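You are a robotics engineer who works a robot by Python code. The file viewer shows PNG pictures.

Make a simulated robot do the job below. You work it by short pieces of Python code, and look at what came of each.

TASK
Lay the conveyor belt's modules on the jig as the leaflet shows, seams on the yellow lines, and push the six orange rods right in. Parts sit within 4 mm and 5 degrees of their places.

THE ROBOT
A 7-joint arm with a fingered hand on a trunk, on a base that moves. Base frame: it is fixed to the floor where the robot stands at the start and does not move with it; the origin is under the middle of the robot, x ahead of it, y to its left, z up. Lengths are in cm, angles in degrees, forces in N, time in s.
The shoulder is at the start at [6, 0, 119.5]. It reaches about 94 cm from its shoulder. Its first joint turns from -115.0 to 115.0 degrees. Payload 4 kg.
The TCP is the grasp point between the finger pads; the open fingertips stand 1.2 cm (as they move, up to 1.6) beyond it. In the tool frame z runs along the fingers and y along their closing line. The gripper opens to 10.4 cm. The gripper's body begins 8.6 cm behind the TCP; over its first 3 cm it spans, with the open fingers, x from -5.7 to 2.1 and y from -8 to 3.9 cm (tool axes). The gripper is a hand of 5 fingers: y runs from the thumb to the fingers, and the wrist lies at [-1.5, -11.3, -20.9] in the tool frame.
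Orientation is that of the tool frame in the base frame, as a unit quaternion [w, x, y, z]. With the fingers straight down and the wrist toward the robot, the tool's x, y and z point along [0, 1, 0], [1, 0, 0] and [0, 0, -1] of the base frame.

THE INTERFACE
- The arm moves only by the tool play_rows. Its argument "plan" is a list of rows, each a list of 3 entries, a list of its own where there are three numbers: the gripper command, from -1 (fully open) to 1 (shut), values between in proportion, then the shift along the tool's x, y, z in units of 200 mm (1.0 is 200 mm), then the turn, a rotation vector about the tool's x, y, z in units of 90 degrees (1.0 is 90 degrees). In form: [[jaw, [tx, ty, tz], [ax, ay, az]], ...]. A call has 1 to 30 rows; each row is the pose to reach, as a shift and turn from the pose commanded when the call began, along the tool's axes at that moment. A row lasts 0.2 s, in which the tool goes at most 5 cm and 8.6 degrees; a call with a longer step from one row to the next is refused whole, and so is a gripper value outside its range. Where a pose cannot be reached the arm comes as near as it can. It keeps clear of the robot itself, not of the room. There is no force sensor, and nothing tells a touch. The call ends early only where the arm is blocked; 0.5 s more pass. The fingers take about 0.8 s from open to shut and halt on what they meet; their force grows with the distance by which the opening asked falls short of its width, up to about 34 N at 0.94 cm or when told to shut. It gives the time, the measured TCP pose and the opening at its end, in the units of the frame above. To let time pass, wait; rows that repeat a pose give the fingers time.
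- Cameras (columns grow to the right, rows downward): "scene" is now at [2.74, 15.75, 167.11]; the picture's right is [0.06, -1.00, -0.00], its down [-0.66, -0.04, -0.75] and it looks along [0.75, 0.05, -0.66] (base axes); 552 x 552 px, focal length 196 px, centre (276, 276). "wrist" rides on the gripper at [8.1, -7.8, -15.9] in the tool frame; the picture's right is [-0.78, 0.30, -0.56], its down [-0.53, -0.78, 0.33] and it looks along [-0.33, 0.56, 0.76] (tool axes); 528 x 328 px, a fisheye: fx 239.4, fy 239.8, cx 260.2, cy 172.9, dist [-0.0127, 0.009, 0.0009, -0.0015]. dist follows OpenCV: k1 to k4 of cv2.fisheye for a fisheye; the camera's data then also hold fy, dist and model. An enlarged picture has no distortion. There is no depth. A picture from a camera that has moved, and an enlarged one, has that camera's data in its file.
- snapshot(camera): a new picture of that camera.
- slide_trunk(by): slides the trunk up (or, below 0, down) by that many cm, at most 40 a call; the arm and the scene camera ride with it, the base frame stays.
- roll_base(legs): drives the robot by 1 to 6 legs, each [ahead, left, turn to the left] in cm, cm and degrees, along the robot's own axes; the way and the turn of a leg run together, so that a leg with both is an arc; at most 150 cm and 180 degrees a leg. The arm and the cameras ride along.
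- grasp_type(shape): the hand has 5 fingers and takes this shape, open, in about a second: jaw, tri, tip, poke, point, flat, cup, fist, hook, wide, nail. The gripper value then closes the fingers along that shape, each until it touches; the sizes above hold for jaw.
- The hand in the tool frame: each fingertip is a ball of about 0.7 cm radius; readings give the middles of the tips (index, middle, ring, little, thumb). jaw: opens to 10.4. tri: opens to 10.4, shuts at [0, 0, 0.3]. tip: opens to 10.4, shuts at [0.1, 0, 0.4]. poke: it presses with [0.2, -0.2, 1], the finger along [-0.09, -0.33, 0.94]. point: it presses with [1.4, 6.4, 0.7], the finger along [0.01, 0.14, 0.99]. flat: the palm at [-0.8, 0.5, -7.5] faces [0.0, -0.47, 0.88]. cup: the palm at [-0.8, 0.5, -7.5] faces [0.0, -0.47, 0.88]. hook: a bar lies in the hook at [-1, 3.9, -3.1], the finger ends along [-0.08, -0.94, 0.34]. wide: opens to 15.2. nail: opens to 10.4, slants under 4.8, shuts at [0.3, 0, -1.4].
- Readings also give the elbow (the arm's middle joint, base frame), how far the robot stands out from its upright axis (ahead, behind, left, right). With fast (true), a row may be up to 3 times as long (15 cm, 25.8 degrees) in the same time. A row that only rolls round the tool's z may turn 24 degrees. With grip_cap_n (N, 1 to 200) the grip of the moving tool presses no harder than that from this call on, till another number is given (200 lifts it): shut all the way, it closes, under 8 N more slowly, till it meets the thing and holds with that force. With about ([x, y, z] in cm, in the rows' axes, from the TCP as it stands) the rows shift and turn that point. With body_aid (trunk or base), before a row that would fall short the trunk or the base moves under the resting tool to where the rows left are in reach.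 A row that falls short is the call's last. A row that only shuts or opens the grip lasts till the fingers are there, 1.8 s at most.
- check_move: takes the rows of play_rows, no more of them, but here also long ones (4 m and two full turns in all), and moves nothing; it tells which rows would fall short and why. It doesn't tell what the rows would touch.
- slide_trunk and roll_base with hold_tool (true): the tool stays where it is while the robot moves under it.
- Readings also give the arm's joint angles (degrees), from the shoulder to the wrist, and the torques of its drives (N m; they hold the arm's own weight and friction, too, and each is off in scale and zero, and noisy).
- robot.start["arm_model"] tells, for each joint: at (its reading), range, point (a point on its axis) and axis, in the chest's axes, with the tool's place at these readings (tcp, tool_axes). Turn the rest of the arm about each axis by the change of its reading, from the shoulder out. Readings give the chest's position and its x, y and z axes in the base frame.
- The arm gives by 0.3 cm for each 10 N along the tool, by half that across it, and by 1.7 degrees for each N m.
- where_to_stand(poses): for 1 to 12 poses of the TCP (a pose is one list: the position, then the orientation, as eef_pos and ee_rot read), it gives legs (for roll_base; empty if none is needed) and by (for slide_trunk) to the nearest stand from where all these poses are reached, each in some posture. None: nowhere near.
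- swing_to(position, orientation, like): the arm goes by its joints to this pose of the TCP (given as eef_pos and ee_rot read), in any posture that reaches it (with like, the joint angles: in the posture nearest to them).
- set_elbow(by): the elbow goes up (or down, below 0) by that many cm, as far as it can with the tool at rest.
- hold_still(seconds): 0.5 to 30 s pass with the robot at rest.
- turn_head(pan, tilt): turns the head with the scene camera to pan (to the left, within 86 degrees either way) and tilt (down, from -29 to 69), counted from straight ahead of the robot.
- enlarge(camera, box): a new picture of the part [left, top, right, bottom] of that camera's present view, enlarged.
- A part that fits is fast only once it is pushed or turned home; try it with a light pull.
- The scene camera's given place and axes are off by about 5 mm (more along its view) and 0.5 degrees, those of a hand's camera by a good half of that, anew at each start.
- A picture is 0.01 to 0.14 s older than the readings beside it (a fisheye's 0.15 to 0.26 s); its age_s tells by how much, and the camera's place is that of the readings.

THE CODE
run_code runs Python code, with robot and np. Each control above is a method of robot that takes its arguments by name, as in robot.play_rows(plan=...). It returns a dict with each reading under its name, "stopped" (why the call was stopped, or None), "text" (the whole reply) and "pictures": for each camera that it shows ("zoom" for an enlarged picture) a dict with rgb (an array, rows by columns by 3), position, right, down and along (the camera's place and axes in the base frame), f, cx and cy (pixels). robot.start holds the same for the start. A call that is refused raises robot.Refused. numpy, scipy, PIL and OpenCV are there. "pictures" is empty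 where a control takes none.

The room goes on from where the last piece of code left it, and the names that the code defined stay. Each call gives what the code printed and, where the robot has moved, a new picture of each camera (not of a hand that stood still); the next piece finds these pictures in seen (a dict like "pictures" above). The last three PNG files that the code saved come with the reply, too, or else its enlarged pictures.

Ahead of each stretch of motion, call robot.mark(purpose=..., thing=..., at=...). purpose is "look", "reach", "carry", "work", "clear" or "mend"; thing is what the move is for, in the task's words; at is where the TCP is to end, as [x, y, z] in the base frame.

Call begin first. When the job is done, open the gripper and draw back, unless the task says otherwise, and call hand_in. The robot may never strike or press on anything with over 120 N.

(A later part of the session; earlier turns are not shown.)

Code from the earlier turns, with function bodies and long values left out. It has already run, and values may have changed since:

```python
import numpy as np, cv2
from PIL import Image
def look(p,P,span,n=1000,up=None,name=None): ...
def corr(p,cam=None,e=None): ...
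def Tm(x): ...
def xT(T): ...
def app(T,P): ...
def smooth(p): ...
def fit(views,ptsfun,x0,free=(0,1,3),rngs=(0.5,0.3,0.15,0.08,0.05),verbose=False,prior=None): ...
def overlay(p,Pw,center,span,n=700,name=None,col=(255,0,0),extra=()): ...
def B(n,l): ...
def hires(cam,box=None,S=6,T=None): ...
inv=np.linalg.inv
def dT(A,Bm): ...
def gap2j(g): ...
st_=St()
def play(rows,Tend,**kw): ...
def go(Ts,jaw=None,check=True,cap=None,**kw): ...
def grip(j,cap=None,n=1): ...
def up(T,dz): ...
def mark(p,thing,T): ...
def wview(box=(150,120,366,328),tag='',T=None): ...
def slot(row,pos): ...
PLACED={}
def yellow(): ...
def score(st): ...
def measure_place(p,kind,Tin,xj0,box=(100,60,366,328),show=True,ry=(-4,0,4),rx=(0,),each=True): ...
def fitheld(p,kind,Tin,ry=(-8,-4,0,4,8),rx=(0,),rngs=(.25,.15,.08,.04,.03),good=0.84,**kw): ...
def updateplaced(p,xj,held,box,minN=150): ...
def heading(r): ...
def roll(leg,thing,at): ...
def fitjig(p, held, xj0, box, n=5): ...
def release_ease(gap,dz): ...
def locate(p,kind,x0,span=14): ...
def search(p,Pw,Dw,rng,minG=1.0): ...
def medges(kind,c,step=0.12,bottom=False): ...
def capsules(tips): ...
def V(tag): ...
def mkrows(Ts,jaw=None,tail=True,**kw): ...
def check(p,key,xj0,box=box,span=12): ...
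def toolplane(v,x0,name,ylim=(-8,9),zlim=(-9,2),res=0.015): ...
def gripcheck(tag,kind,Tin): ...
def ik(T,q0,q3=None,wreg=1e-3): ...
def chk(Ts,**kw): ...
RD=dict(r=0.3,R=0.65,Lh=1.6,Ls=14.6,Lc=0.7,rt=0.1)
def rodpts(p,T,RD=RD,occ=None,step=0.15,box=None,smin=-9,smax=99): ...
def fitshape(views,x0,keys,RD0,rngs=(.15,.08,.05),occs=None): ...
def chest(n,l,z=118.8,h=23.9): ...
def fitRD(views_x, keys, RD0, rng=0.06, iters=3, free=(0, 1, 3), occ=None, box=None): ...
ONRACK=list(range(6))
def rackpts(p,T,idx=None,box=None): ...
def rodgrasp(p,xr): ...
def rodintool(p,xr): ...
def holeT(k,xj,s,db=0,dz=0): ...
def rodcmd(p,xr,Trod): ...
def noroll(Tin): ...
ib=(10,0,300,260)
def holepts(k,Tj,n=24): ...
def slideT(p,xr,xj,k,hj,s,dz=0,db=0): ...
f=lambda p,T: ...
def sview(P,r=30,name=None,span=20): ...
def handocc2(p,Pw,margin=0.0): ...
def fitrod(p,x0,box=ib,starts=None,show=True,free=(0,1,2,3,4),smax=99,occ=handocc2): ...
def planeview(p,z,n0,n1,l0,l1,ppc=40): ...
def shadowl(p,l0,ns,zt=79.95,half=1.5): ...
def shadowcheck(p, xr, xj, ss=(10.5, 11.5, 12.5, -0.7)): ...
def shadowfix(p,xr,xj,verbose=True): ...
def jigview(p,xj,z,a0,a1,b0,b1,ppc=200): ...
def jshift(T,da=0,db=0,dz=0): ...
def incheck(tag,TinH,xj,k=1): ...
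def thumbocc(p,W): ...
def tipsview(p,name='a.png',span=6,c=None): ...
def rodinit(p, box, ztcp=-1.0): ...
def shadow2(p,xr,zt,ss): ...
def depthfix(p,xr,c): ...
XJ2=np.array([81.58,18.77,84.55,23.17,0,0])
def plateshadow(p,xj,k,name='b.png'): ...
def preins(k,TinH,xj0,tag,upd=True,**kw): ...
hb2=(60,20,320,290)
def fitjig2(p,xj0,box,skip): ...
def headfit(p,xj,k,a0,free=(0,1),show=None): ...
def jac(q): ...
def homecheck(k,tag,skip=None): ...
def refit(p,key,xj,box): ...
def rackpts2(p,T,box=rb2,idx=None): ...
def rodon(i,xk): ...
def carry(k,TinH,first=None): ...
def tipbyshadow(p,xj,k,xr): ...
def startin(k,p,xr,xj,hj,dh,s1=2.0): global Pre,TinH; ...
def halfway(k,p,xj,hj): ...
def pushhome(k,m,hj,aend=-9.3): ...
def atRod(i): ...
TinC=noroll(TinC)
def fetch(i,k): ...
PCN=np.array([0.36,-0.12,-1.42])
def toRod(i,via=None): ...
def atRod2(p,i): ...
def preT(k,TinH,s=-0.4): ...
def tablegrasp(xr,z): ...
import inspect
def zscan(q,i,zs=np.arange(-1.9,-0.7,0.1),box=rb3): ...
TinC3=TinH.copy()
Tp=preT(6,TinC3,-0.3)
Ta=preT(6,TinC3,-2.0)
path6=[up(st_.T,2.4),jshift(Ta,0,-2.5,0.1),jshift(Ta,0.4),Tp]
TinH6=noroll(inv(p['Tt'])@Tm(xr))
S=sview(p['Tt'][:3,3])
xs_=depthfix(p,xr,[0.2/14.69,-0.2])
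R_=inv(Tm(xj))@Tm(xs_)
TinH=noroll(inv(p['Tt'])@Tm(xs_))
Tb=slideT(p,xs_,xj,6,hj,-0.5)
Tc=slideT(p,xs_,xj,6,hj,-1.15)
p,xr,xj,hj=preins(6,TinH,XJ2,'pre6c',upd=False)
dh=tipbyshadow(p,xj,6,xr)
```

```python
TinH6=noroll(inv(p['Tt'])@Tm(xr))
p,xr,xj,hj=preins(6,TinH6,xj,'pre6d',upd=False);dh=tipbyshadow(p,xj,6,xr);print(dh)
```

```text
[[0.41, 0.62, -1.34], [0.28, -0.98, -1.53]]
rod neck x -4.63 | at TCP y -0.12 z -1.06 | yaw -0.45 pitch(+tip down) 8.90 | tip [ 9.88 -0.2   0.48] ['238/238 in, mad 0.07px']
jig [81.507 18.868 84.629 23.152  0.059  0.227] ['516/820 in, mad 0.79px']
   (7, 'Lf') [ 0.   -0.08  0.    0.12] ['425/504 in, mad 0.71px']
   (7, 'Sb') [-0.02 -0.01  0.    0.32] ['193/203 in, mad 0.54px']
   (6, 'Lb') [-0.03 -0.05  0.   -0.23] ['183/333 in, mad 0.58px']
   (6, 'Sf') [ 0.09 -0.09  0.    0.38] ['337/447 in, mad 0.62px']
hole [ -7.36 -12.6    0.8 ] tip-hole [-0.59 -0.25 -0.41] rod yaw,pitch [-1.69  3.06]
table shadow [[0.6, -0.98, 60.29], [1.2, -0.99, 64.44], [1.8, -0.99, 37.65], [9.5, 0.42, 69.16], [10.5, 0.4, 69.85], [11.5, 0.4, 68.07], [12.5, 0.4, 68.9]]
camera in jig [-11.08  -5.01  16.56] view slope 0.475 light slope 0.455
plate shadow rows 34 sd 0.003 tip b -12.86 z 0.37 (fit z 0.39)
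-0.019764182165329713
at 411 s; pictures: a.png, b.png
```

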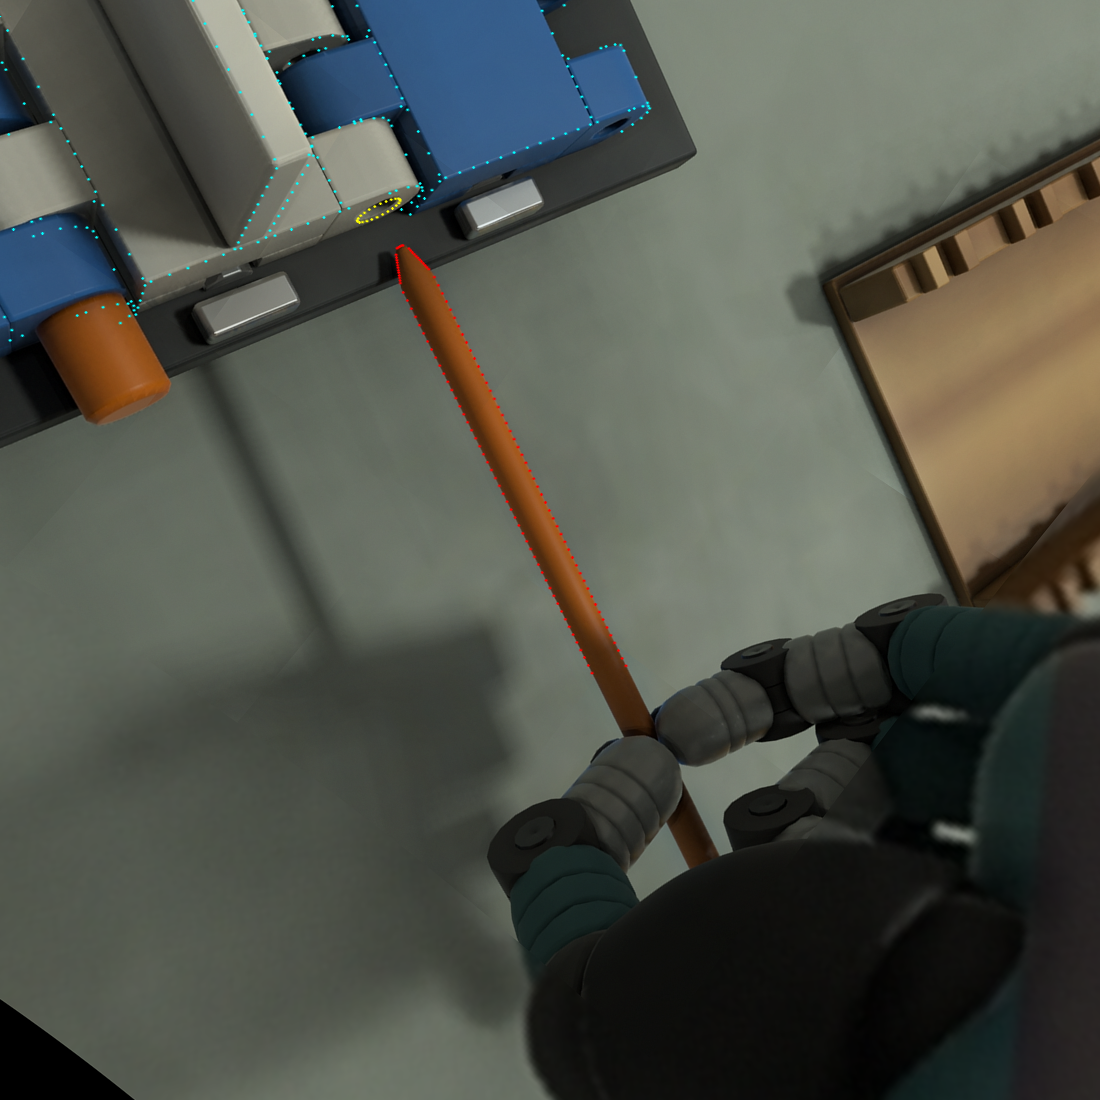

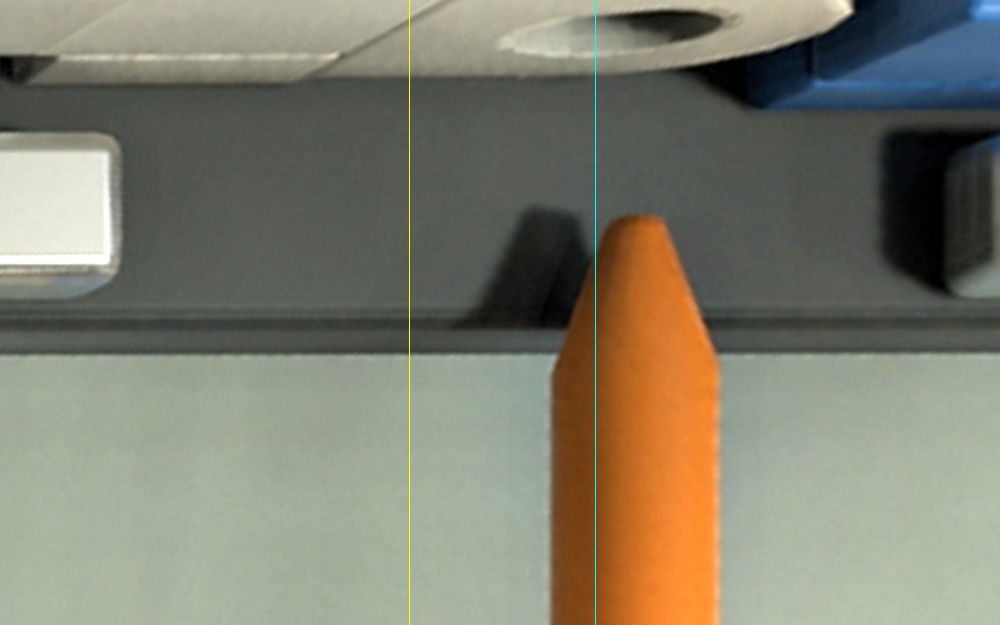

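```python
xs_=depthfix(p,xr,[0,dh]);TinH=noroll(inv(p['Tt'])@Tm(xs_));Pre=(p,xs_,xj,hj)
R_=inv(Tm(xj))@Tm(xs_);print(app(R_,np.array([[4.9,0,0],[RD['Ls'],0,0]])))
T0_=st_.T.copy()
seq=[(0.03,0.17,0.30),(0.12,0.30,0.54),(0.40,0.32,0.58),(0.9,0.32,0.58),(1.5,0.27,0.48),(2.05,0.15,0.25),(2.4,0.04,0.03),(2.47,0.0,-0.05)]
Ts=[jshift(T0_,*s) for s in seq]
rows=[[1.0,[float(a) for a in (inv(T0_)@T)[:3,3]/20],[0,0,0]] for T in Ts]
mark('work','orange rod',jshift(T0_,8.05,0,-0.1))
play(rows,Ts[-1])
p,xj,S7=incheck('in6',TinH,xj,6)
```

```text
[[-17.717 -12.571   0.89 ]
 [ -7.945 -12.859   0.367]]
rows 8 t 412.7 stopped None read-cmd [ 0.02 -0.02 -0.09  0.23  0.06  0.44] gap 0.14 q [18.2, 65.7, 28.9, 91.1, -83.3, 62.9, 155.2]
[[ 0.41  0.62 -1.34]
 [-0.75 -0.34 -5.44]
 [ 0.28 -0.98 -1.53]]
jig [81.687 18.925 84.689 23.075  0.149  0.311] ['590/929 in, mad 0.81px']
expected tip [ -5.57  -12.924   0.246]
at 413 s; pictures: scene, wrist, a.png, c.png, b.png
```

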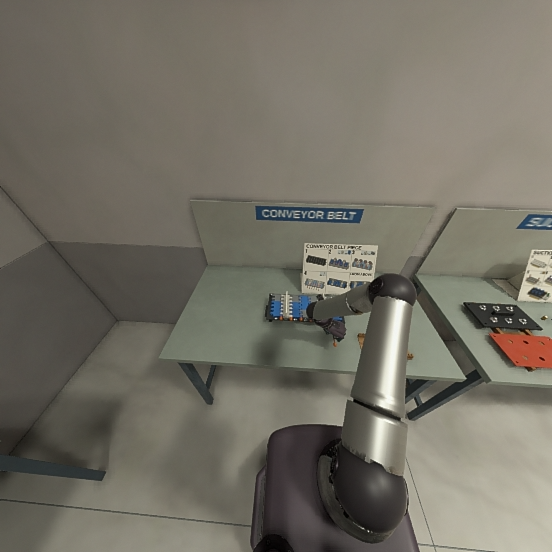

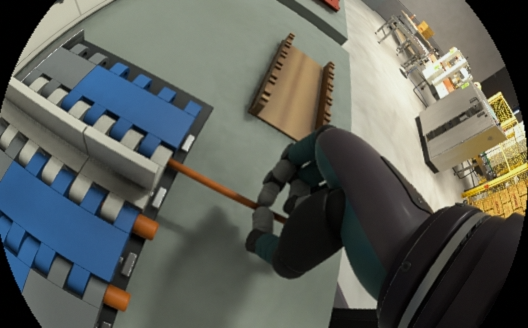

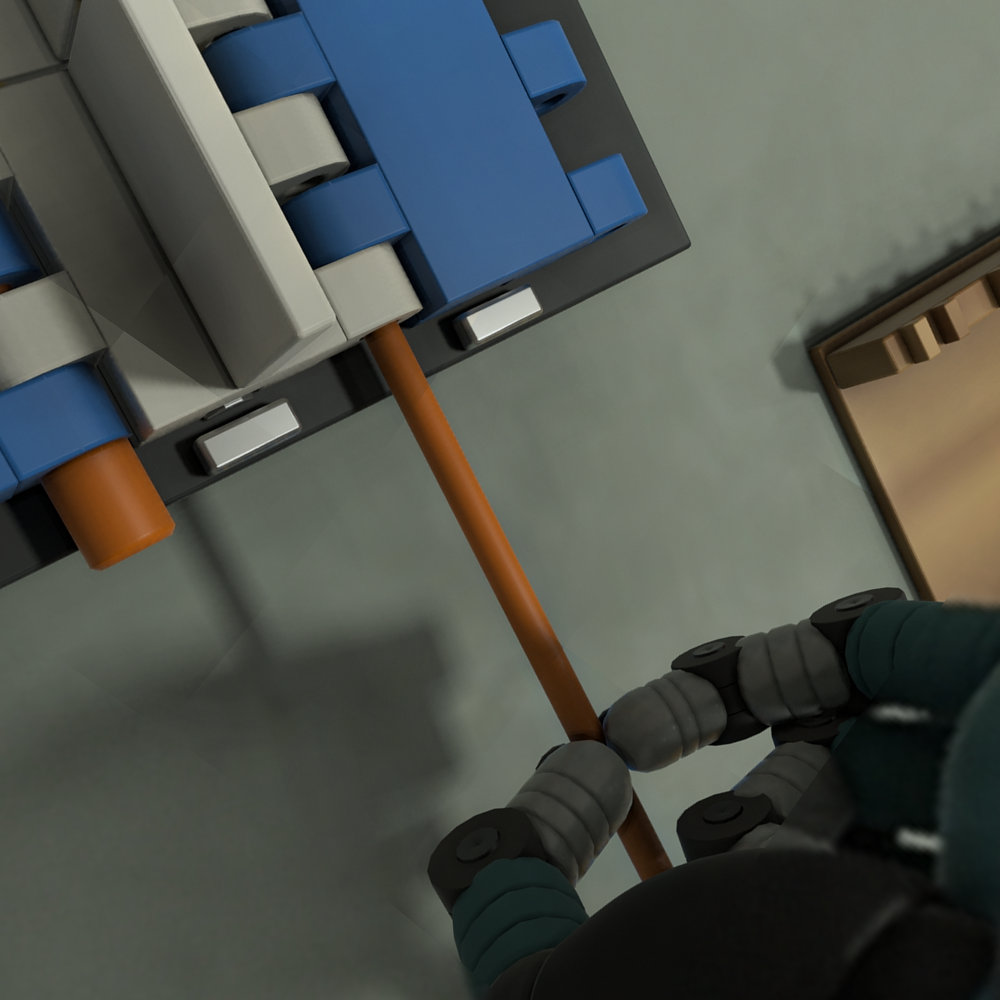

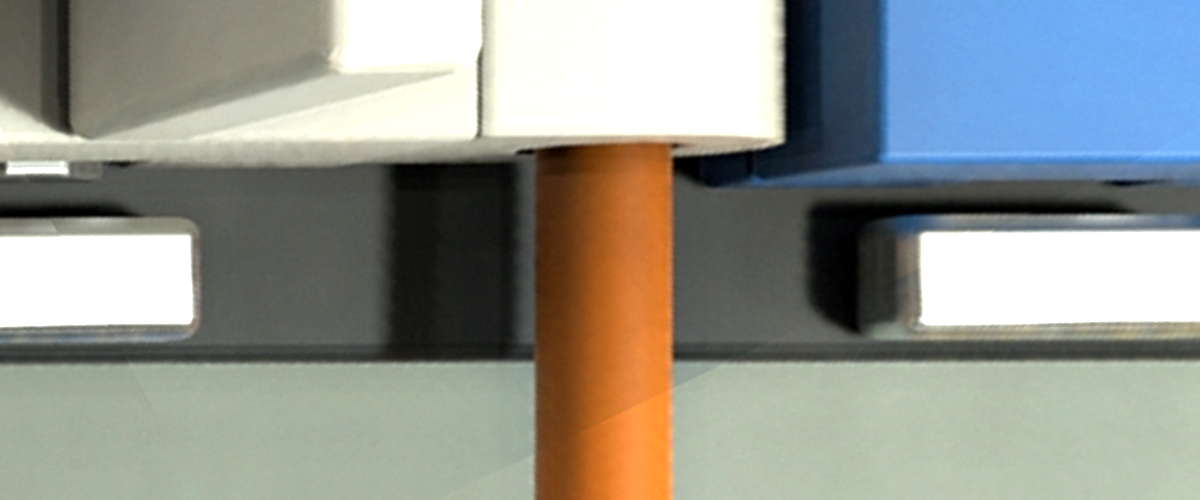

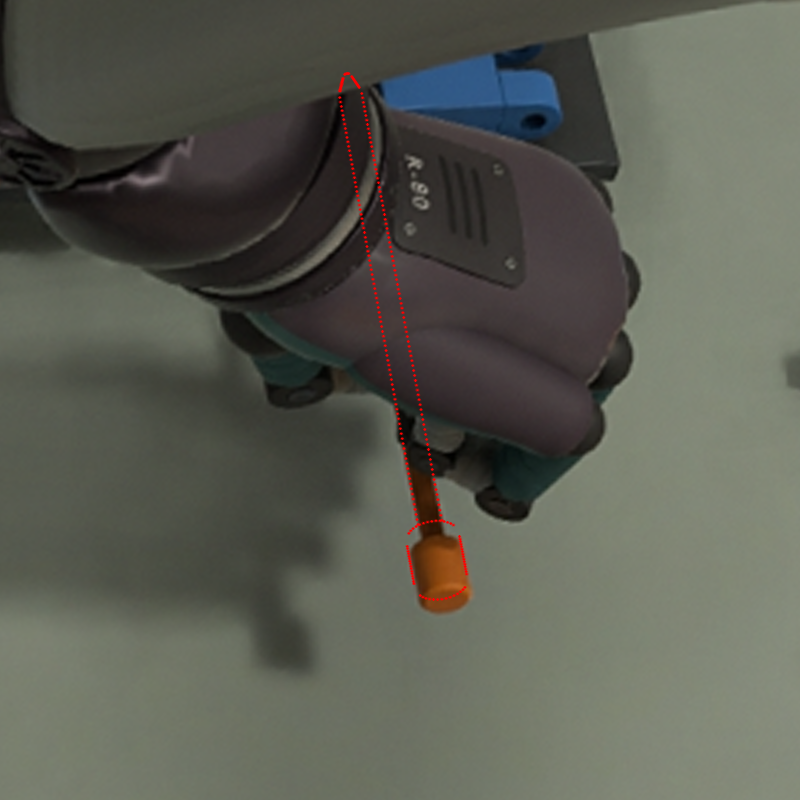

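```python
xj_=Pre[2];hj=np.array([-7.36,-12.58,0.8])
R_=inv(Tm(xj_))@p['Tt']@TinH;g=app(R_,np.array([4.9,0,0]));tip=app(R_,np.array([RD['Ls'],0,0]));print(g,tip)
T1=jshift(st_.T,0.1-tip[0],hj[1]-g[1],0.85-g[2])
Tn=preT(6,TinC3,0);pc1=app(T1,PCN);pcj=app(inv(Tm(xj_)),pc1);print('pinch centre in jig',pcj)
Tbk=Tn.copy();Tbk[:3,3]+=app(Tm(xj_),np.array([pcj[0]-7.75,pcj[1],pcj[2]-0.5]))-app(Tn,PCN)
from scipy.spatial.transform import Rotation as Rot_, Slerp
Tmid=np.eye(4);Tmid[:3,:3]=Slerp([0,1],Rot_.from_matrix([T1[:3,:3],Tbk[:3,:3]]))(0.65).as_matrix();Tmid[:3,3]=app(Tm(xj_),pcj+[-5,0,-0.15])-Tmid[:3,:3]@PCN
print(dT(T1,Tmid),dT(Tmid,Tbk))
go([jshift(T1,-4.2),T1],v=1.4,tail=False)
mark('reach','orange rod',Tbk)
grip(gap2j(2.1),n=1)
go([Tmid,Tbk],v=2.4,tail=False)
grip(gap2j(0.25),n=1)
p=wview(ib,'behind6');xj=fitjig(p,[],xj,ib,n=3);print(app(inv(Tm(xj))@p['Tt'],p['tips'][[0,4]]).round(2))
T_=holeT(6,xj,7.6);overlay(p,app(T_,rodpts(p,T_,RD,smax=7)[0]),app(p['Tt'],np.array([4,0,-1.])),15,1000,'a.png')
m=app(inv(Tm(xj))@p['Tt'],PCN);print(m)
```

```text
[-15.171 -12.647   0.818] [ -5.4   -12.935   0.295]
pinch centre in jig [ -9.567 -12.558   1.322]
[-4.709 -1.988 -0.125 -1.423  3.979 -3.361] [-2.589 -1.09  -0.333 -0.766  2.143 -1.81 ]
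rows 5 t 414.2 stopped None read-cmd [-0.1  -0.03 -0.15  0.24  0.06  0.33] gap 0.14 q [16.2, 70.1, 29.8, 78.4, -80.3, 65.6, 146.6]
rows 1 t 415.7 stopped None read-cmd [-0.07 -0.03 -0.14  0.23  0.06  0.44] gap 2.22 q [16.2, 70.1, 29.8, 78.4, -80.3, 65.6, 146.7]
tips [[0.29, 1.84, -1.42], [-0.79, -0.41, -4.74], [-2.51, -0.55, -5.63], [-3.68, -0.83, -6.2], [0.22, -1.79, -1.5]]
rows 5 t 417.3 stopped None read-cmd [-0.04 -0.19  0.13 -0.02 -0.04  0.7 ] gap 2.22 q [19.0, 67.1, 31.0, 89.0, -76.7, 69.1, 151.3]
rows 1 t 419.4 stopped None read-cmd [-0.04 -0.07 -0.12 -0.02 -0.04  0.7 ] gap 0.29 q [19.0, 67.2, 31.0, 89.0, -76.7, 69.1, 151.3]
tips [[0.36, 0.74, -1.38], [-0.88, -0.43, -4.95], [-2.48, -0.73, -5.73], [-3.58, -0.85, -6.26], [0.15, -0.96, -1.63]]
jig [81.514 18.874 84.639 23.153  0.236  0.119] ['388/656 in, mad 0.87px']
[[-17.47 -13.43   0.64]
 [-17.47 -11.72   0.88]]
[-17.362 -12.581   0.673]
at 419 s; pictures: scene, wrist, a.png
```

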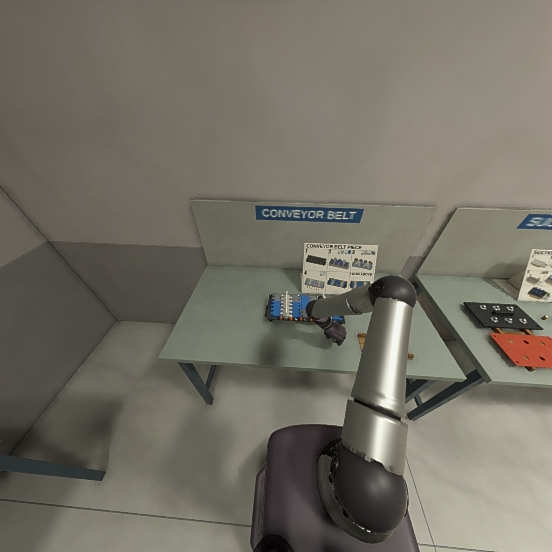

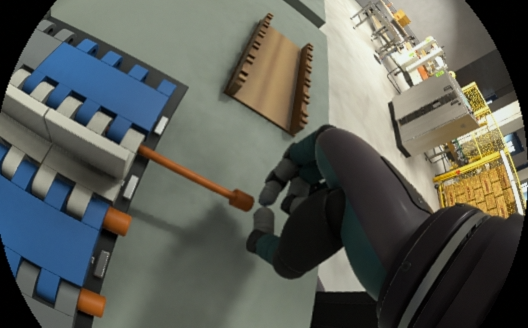

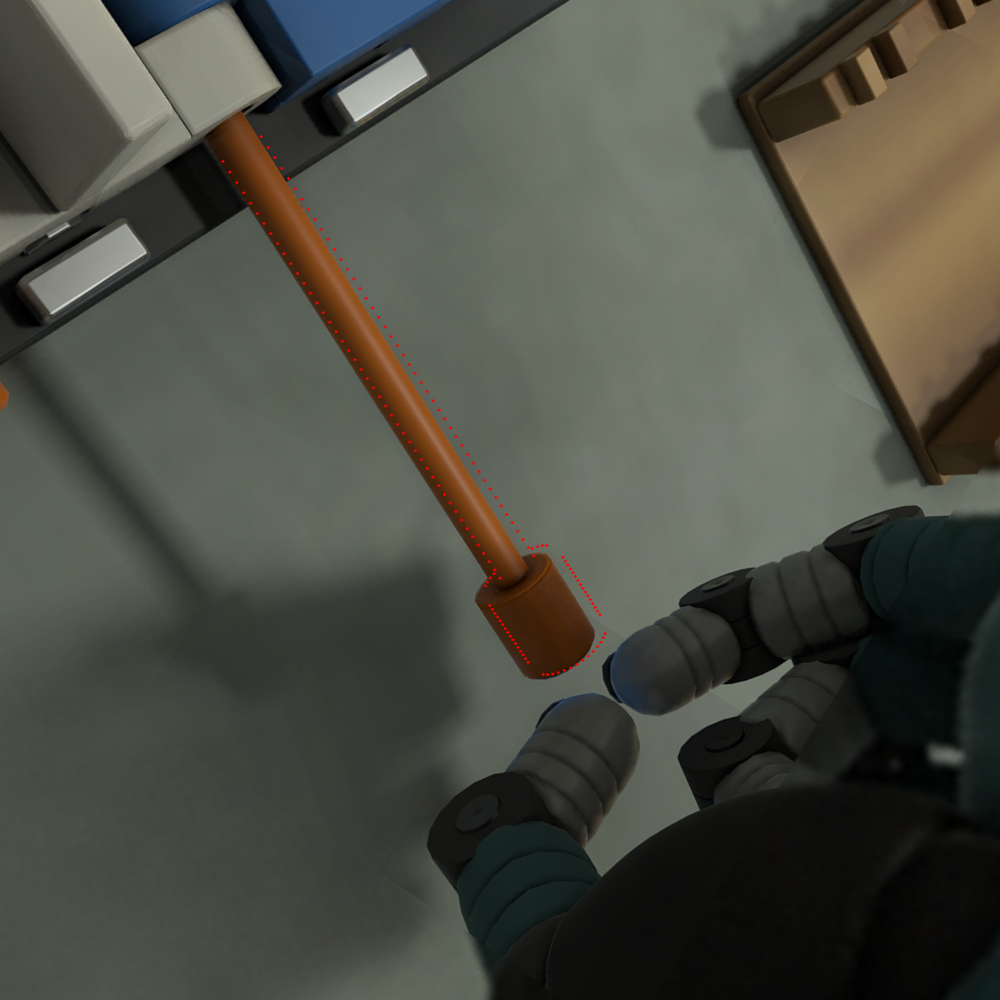

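```python
hj=np.array([-7.36,-12.56,0.8])
p,xj=pushhome(6,m,hj,aend=-9.22)
```

```text
rows 9 t 421.7 stopped None read-cmd [ 0.01 -0.04 -0.03 -0.02 -0.04  0.7 ] gap 0.17 q [15.1, 73.8, 31.5, 69.1, -73.4, 73.9, 139.1]
[[0.42, 0.83, -1.28], [0.18, -0.86, -1.54]]
jig [81.693 18.935 84.533 23.796  1.933 -0.907] ['132/194 in, mad 0.34px']
   (7, 'Lf') [-0.19 -0.04  0.   -0.22] ['168/494 in, mad 0.89px']
   (7, 'Sb') [-0.19 -0.12  0.    0.51] ['95/260 in, mad 0.74px']
   (6, 'Lb') [-0.17 -0.13  0.   -0.85] ['250/493 in, mad 1.01px']
   (6, 'Sf') [-0.08 -0.07  0.   -0.41] ['254/433 in, mad 1.04px']
tips in jig [[-9.61, -13.34, 0.47], [-9.63, -11.64, 0.76]]
at 422 s; pictures: scene, wrist, a.png
```

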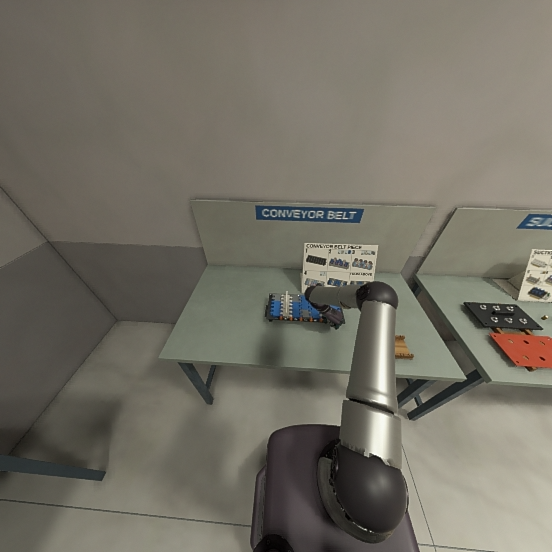

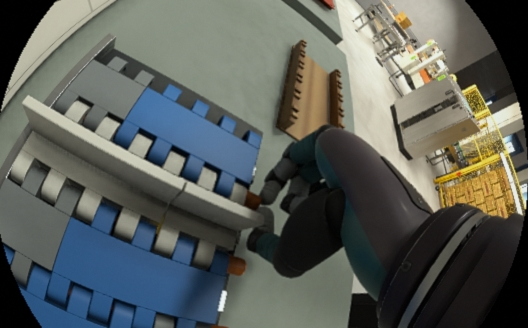

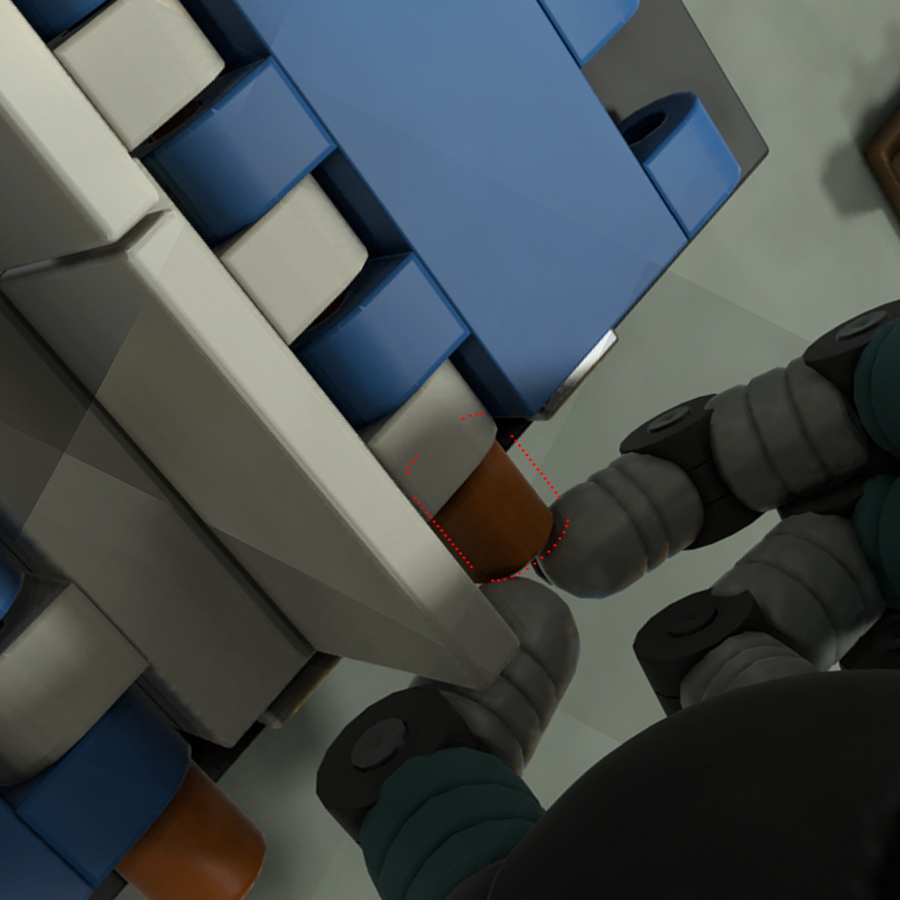

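```python
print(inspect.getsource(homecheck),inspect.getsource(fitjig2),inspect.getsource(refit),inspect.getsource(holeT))
xj=fitjig(p,[],XJ2,hb2,n=3)
for key in PLACED:
    if key[0] in(5,6,7): refit(p,key,xj,hb2)
print('tips in jig',app(inv(Tm(xj))@p['Tt'],p['tips'][[0,4]]).round(2).tolist())
im=jigview(p,xj,0.8,-10,-5,-15,-5,150);Image.fromarray(np.clip(im*1.6,0,255).astype(np.uint8)).save('c.png');print(im.shape)
```

```text
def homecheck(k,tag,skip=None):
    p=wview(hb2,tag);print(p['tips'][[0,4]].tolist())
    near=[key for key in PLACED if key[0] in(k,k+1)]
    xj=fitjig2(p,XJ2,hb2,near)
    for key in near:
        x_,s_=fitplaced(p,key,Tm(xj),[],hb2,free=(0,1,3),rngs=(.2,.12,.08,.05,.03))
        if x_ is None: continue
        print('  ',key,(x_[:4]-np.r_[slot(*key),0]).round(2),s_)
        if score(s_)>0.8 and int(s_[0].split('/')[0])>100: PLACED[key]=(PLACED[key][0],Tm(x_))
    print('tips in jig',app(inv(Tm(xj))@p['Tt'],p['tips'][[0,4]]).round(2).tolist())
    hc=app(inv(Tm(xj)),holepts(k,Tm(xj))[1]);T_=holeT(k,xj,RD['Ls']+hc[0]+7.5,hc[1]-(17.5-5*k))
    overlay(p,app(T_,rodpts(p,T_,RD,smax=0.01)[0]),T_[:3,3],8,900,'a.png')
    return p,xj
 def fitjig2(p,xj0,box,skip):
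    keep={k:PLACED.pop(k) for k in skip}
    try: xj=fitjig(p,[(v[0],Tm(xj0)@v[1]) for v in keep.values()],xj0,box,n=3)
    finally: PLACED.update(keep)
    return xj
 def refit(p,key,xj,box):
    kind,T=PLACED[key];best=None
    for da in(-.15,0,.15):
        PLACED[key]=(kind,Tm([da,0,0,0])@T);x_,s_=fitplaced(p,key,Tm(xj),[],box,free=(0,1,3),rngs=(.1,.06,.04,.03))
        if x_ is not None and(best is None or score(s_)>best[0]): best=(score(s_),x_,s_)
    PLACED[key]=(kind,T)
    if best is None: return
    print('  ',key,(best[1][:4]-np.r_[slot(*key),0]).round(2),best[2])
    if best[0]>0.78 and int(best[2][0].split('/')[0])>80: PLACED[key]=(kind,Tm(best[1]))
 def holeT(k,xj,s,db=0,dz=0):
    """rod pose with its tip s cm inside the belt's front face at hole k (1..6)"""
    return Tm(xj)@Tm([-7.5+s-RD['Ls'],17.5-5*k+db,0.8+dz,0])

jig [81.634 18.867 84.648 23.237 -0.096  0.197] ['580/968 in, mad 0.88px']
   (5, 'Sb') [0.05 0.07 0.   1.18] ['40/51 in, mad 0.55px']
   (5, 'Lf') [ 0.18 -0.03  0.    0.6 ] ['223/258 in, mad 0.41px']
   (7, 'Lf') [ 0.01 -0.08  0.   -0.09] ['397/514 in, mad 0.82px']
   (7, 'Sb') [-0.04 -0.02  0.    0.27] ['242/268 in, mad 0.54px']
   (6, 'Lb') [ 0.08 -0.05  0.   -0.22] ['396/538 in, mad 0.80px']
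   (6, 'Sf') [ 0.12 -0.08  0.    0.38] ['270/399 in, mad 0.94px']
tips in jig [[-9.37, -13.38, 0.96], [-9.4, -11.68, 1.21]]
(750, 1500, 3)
at 422 s; pictures: c.png
```

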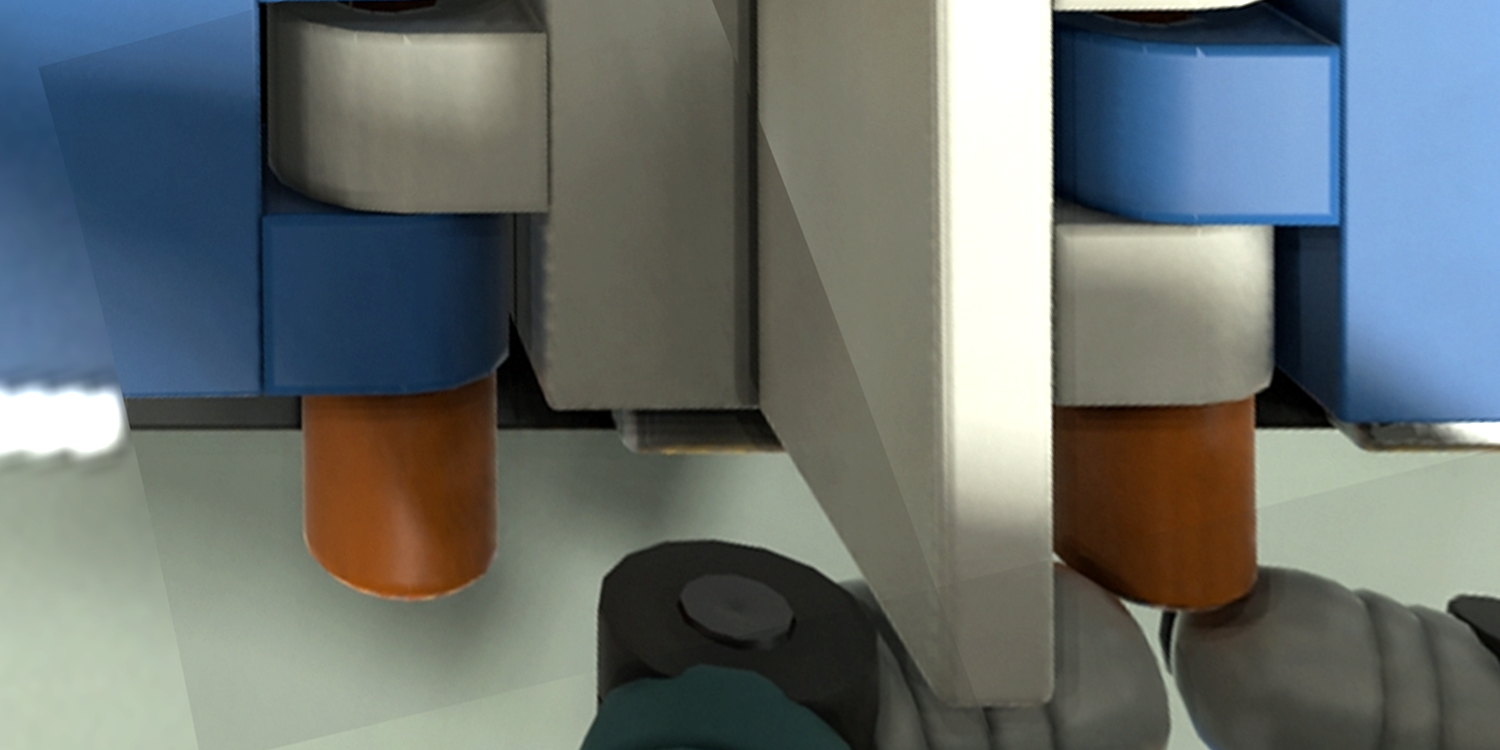

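```python
T0_=st_.T.copy();Tf=T0_.copy();Tf[:2,3]=B(57,-42);Tf[2,3]=97
rows=mkrows([jshift(T0_,-4,0,0.6),Tf],None,v=3.8,blend=1.5,vend=0.8,acc=1.0,tail=False)
j0=st_.j
for r_ in rows:
    d=np.linalg.norm(r_[1])*20;r_[0]=float(j0+(-1-j0)*np.clip((d-3.5)/12,0,1))
print([(round(r_[0],2),round(np.linalg.norm(r_[1])*20,1)) for r_ in rows])
c=robot.check_move(plan=rows);print(c['text'][:120]);assert 'every row is in reach' in c['text']
mark('clear','orange rod',Tf)
play(rows,Tf,grip_cap_n=200)
S=sview(Tm(XJ2)[:3,3]);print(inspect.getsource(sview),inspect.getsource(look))
look(S,Tm(XJ2)[:3,3],46,1400,name='a.png')
```

```text
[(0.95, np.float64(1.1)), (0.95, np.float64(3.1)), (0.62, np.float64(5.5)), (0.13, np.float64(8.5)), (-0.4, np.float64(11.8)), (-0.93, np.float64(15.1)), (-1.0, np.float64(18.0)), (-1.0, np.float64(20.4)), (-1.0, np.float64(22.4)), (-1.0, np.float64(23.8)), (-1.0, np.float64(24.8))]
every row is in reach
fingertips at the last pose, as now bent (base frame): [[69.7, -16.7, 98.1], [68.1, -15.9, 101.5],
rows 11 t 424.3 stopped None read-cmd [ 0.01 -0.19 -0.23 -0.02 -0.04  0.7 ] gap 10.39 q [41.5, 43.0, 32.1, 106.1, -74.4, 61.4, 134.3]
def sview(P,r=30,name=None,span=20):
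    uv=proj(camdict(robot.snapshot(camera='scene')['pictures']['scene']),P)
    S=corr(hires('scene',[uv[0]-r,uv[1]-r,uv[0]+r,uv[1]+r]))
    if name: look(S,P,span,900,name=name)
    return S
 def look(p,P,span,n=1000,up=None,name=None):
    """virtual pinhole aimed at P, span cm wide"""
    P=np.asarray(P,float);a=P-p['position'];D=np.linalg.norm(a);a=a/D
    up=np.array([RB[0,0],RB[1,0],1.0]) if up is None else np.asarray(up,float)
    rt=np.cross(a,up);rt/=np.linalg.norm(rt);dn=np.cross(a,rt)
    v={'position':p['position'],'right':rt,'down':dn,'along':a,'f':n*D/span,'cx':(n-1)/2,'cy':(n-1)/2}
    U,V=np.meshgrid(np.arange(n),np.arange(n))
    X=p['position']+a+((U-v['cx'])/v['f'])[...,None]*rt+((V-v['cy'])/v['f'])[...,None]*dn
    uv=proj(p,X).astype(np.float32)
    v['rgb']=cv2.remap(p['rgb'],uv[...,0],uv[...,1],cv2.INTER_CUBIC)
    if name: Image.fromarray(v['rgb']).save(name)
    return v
at 424 s; pictures: scene, wrist, a.png
```

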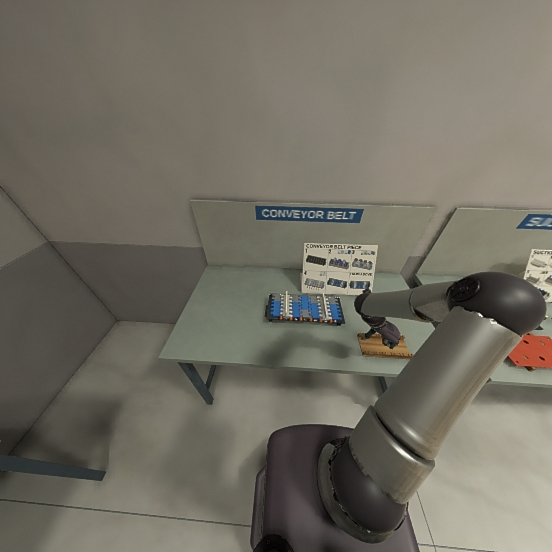

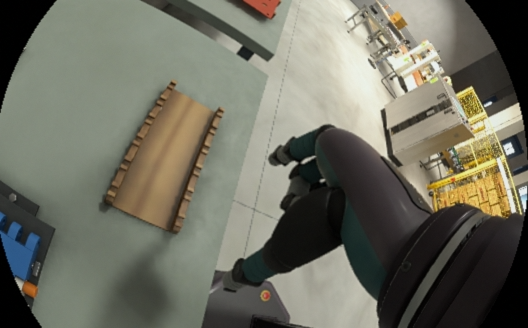

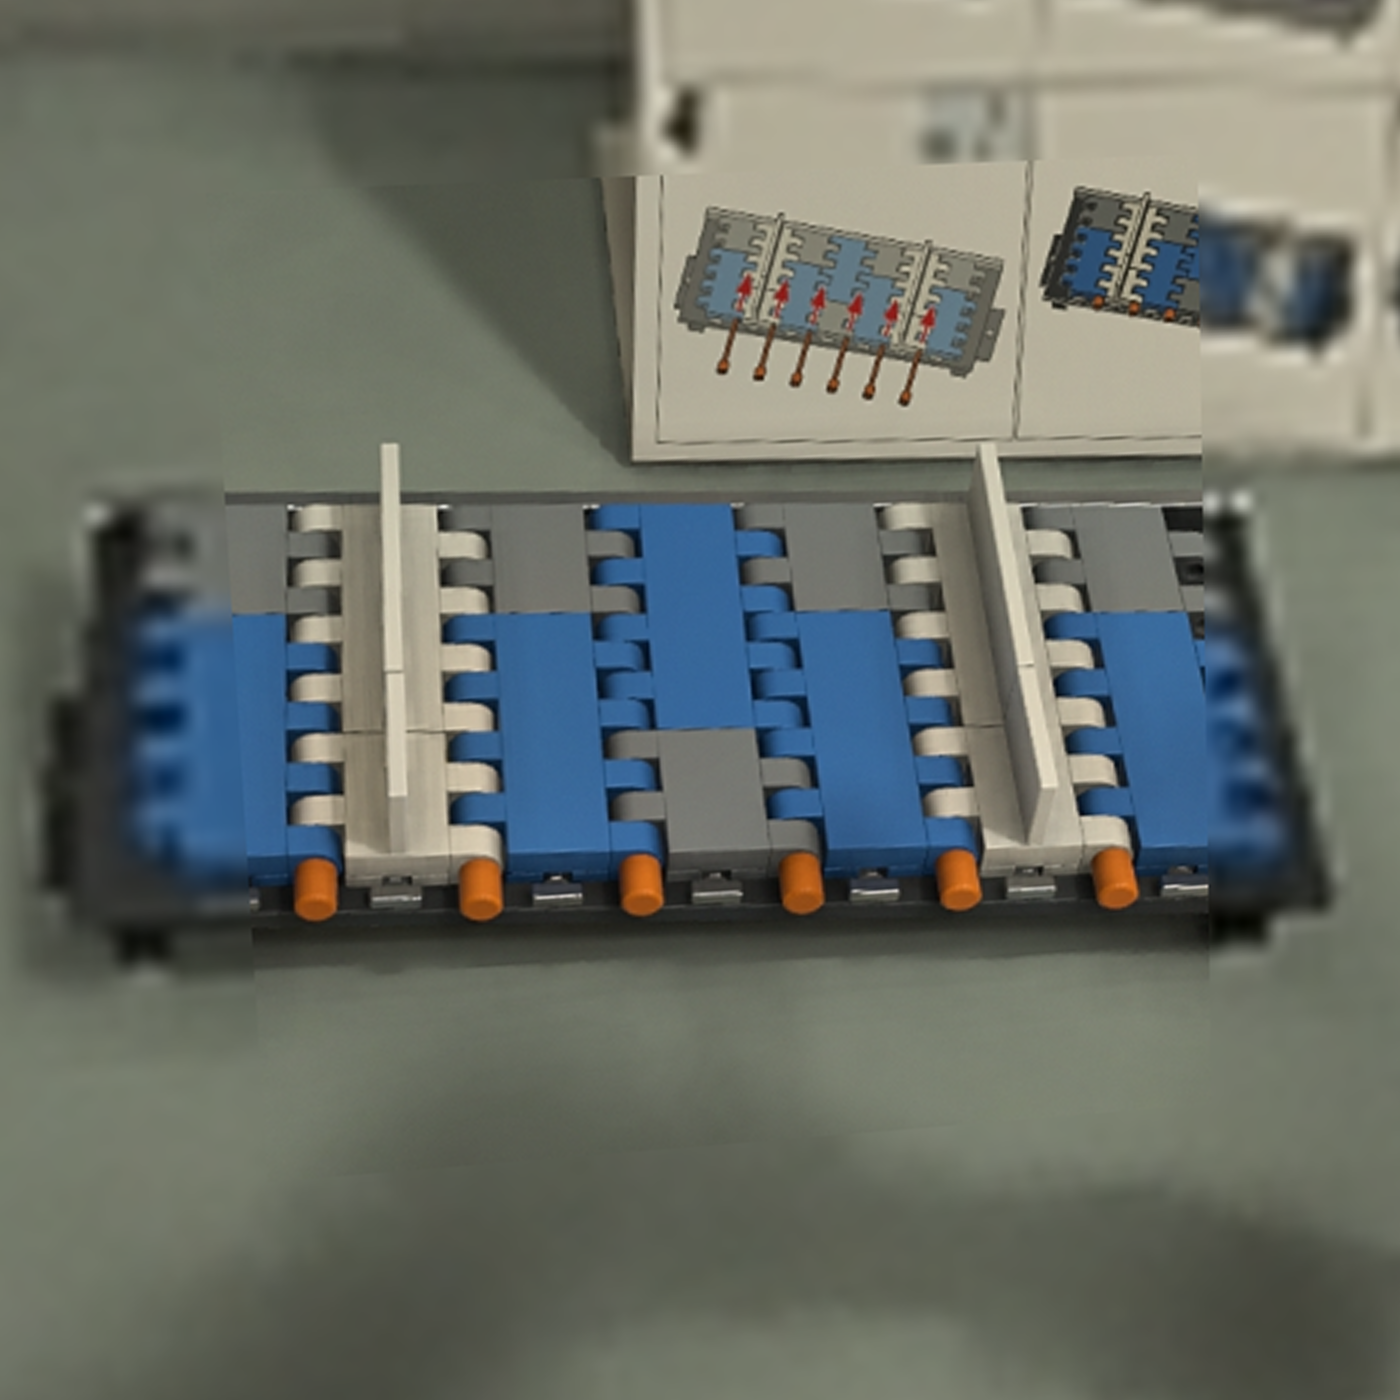

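```python
sbx=(255,238,385,332)
S=corr(hires('scene',sbx));smooth(S)
z=robot.enlarge(camera='scene',box=[298,238,382,300])['pictures']['zoom'];Image.fromarray(z['rgb']).resize((z['rgb'].shape[1]*2,z['rgb'].shape[0]*2),Image.LANCZOS).save('b.png')
try:
    xs=fitjig(S,[],XJ2,sbx,n=3)
except Exception as e:
    print('fit',e);xs=XJ2
for key in sorted(PLACED):
    print(key,(xT(PLACED[key][1])[:4]-np.r_[slot(*key),0]).round(2))
P_=[]
for k in range(1,7):
    T_=holeT(k,xs,RD['Ls']+0.1);f=lambda p,T:rodpts(p,T,RD,smax=0.01)
    x_,st=fit([S],f,xT(T_),free=(0,1),rngs=(.4,.25,.15));print('rod',k,(app(inv(Tm(xs)),x_[:3])-[-7.5,17.5-5*k,0.8]).round(2),st)
    P_.append(app(Tm(x_),f(S,Tm(x_))[0]))
v=look(S,Tm(XJ2)[:3,3],46,1400);Image.fromarray(v['rgb'][400:1020]).save('a.png')
```

```text
jig [81.961 18.973 83.896 23.443 -0.505 -0.107] ['2437/2595 in, mad 0.37px']
(1, 'Lf') [0.2  0.03 0.   0.56]
(1, 'Sb') [0.12 0.06 0.   0.36]
(2, 'Lb') [ 0.1   0.03  0.   -0.31]
(2, 'Sf') [ 0.11 -0.02  0.   -0.26]
(3, 'Lf') [ 0.1  -0.    0.    0.59]
(3, 'Sb') [0.04 0.02 0.   0.52]
(4, 'Lb') [ 0.02 -0.02  0.   -0.12]
(4, 'Sf') [ 0.07 -0.06  0.    0.69]
(5, 'Lf') [ 0.18 -0.03  0.    0.6 ]
(5, 'Sb') [0.06 0.05 0.   0.44]
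(6, 'Lb') [-0.04 -0.06  0.    0.11]
(6, 'Sf') [ 0.08 -0.09  0.    0.26]
(7, 'Lf') [ 0.02 -0.05  0.   -0.02]
(7, 'Sb') [-0.04 -0.02  0.    0.27]
rod 1 [ 0.23 -0.01 -0.  ] ['60/60 in, mad 0.22px']
rod 2 [ 0.17 -0.1  -0.  ] ['56/60 in, mad 0.26px']
rod 3 [ 0.2  -0.13 -0.  ] ['60/60 in, mad 0.16px']
rod 4 [ 0.15 -0.17 -0.  ] ['58/60 in, mad 0.26px']
rod 5 [ 0.2  -0.17 -0.  ] ['60/60 in, mad 0.16px']
rod 6 [ 0.19 -0.19 -0.  ] ['56/60 in, mad 0.18px']
at 424 s; pictures: b.png, a.png
```

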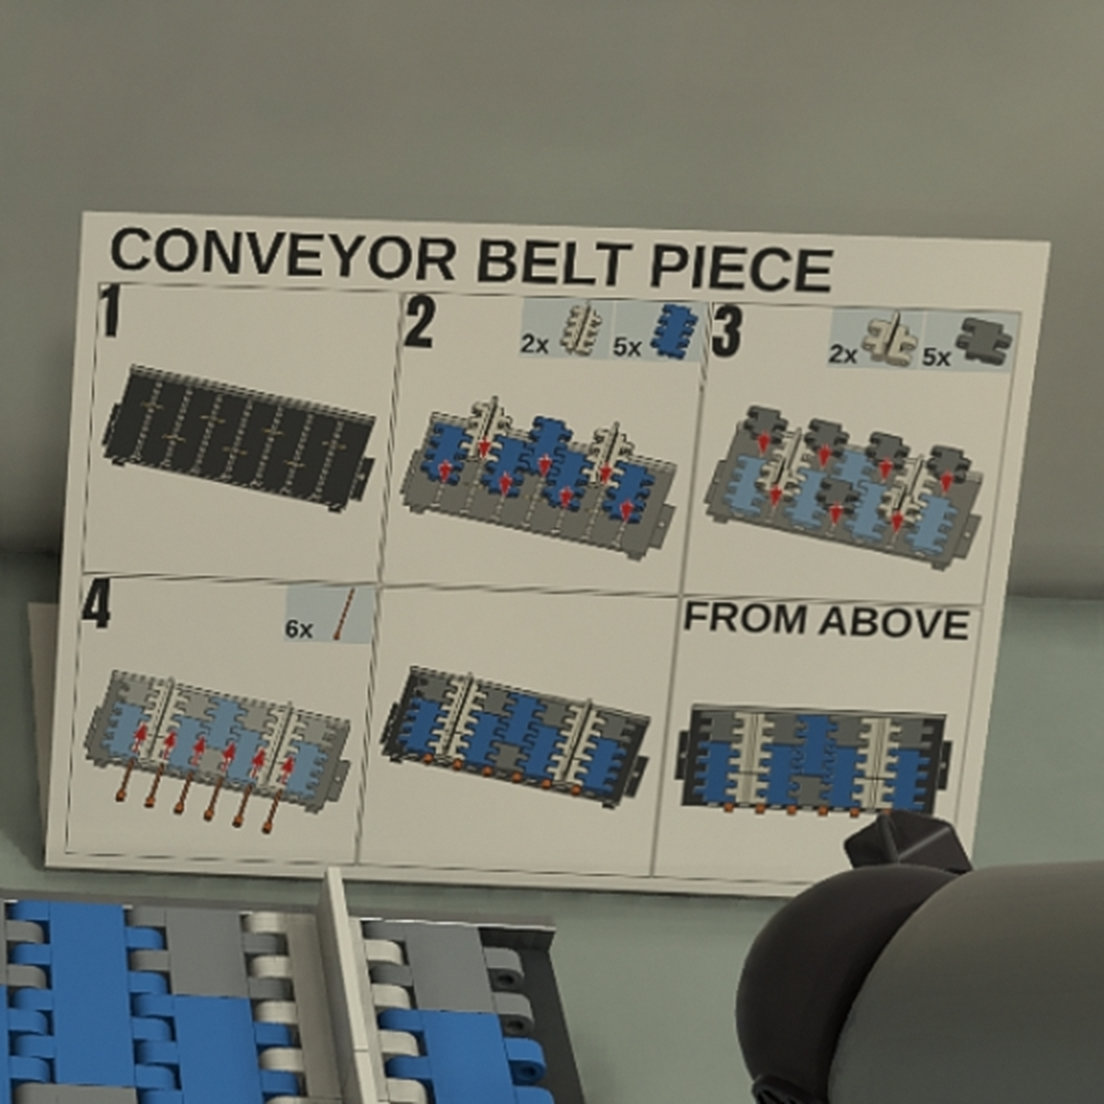

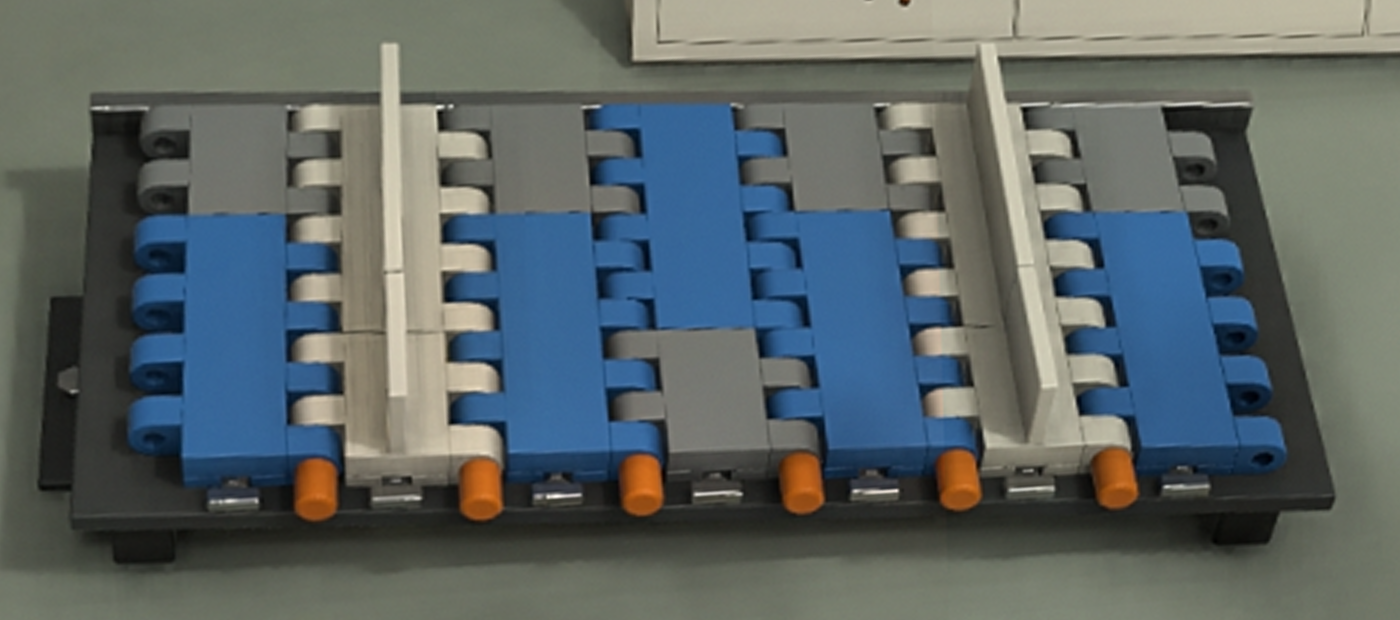

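Request:
hand_in()

```text
Handed in.
```

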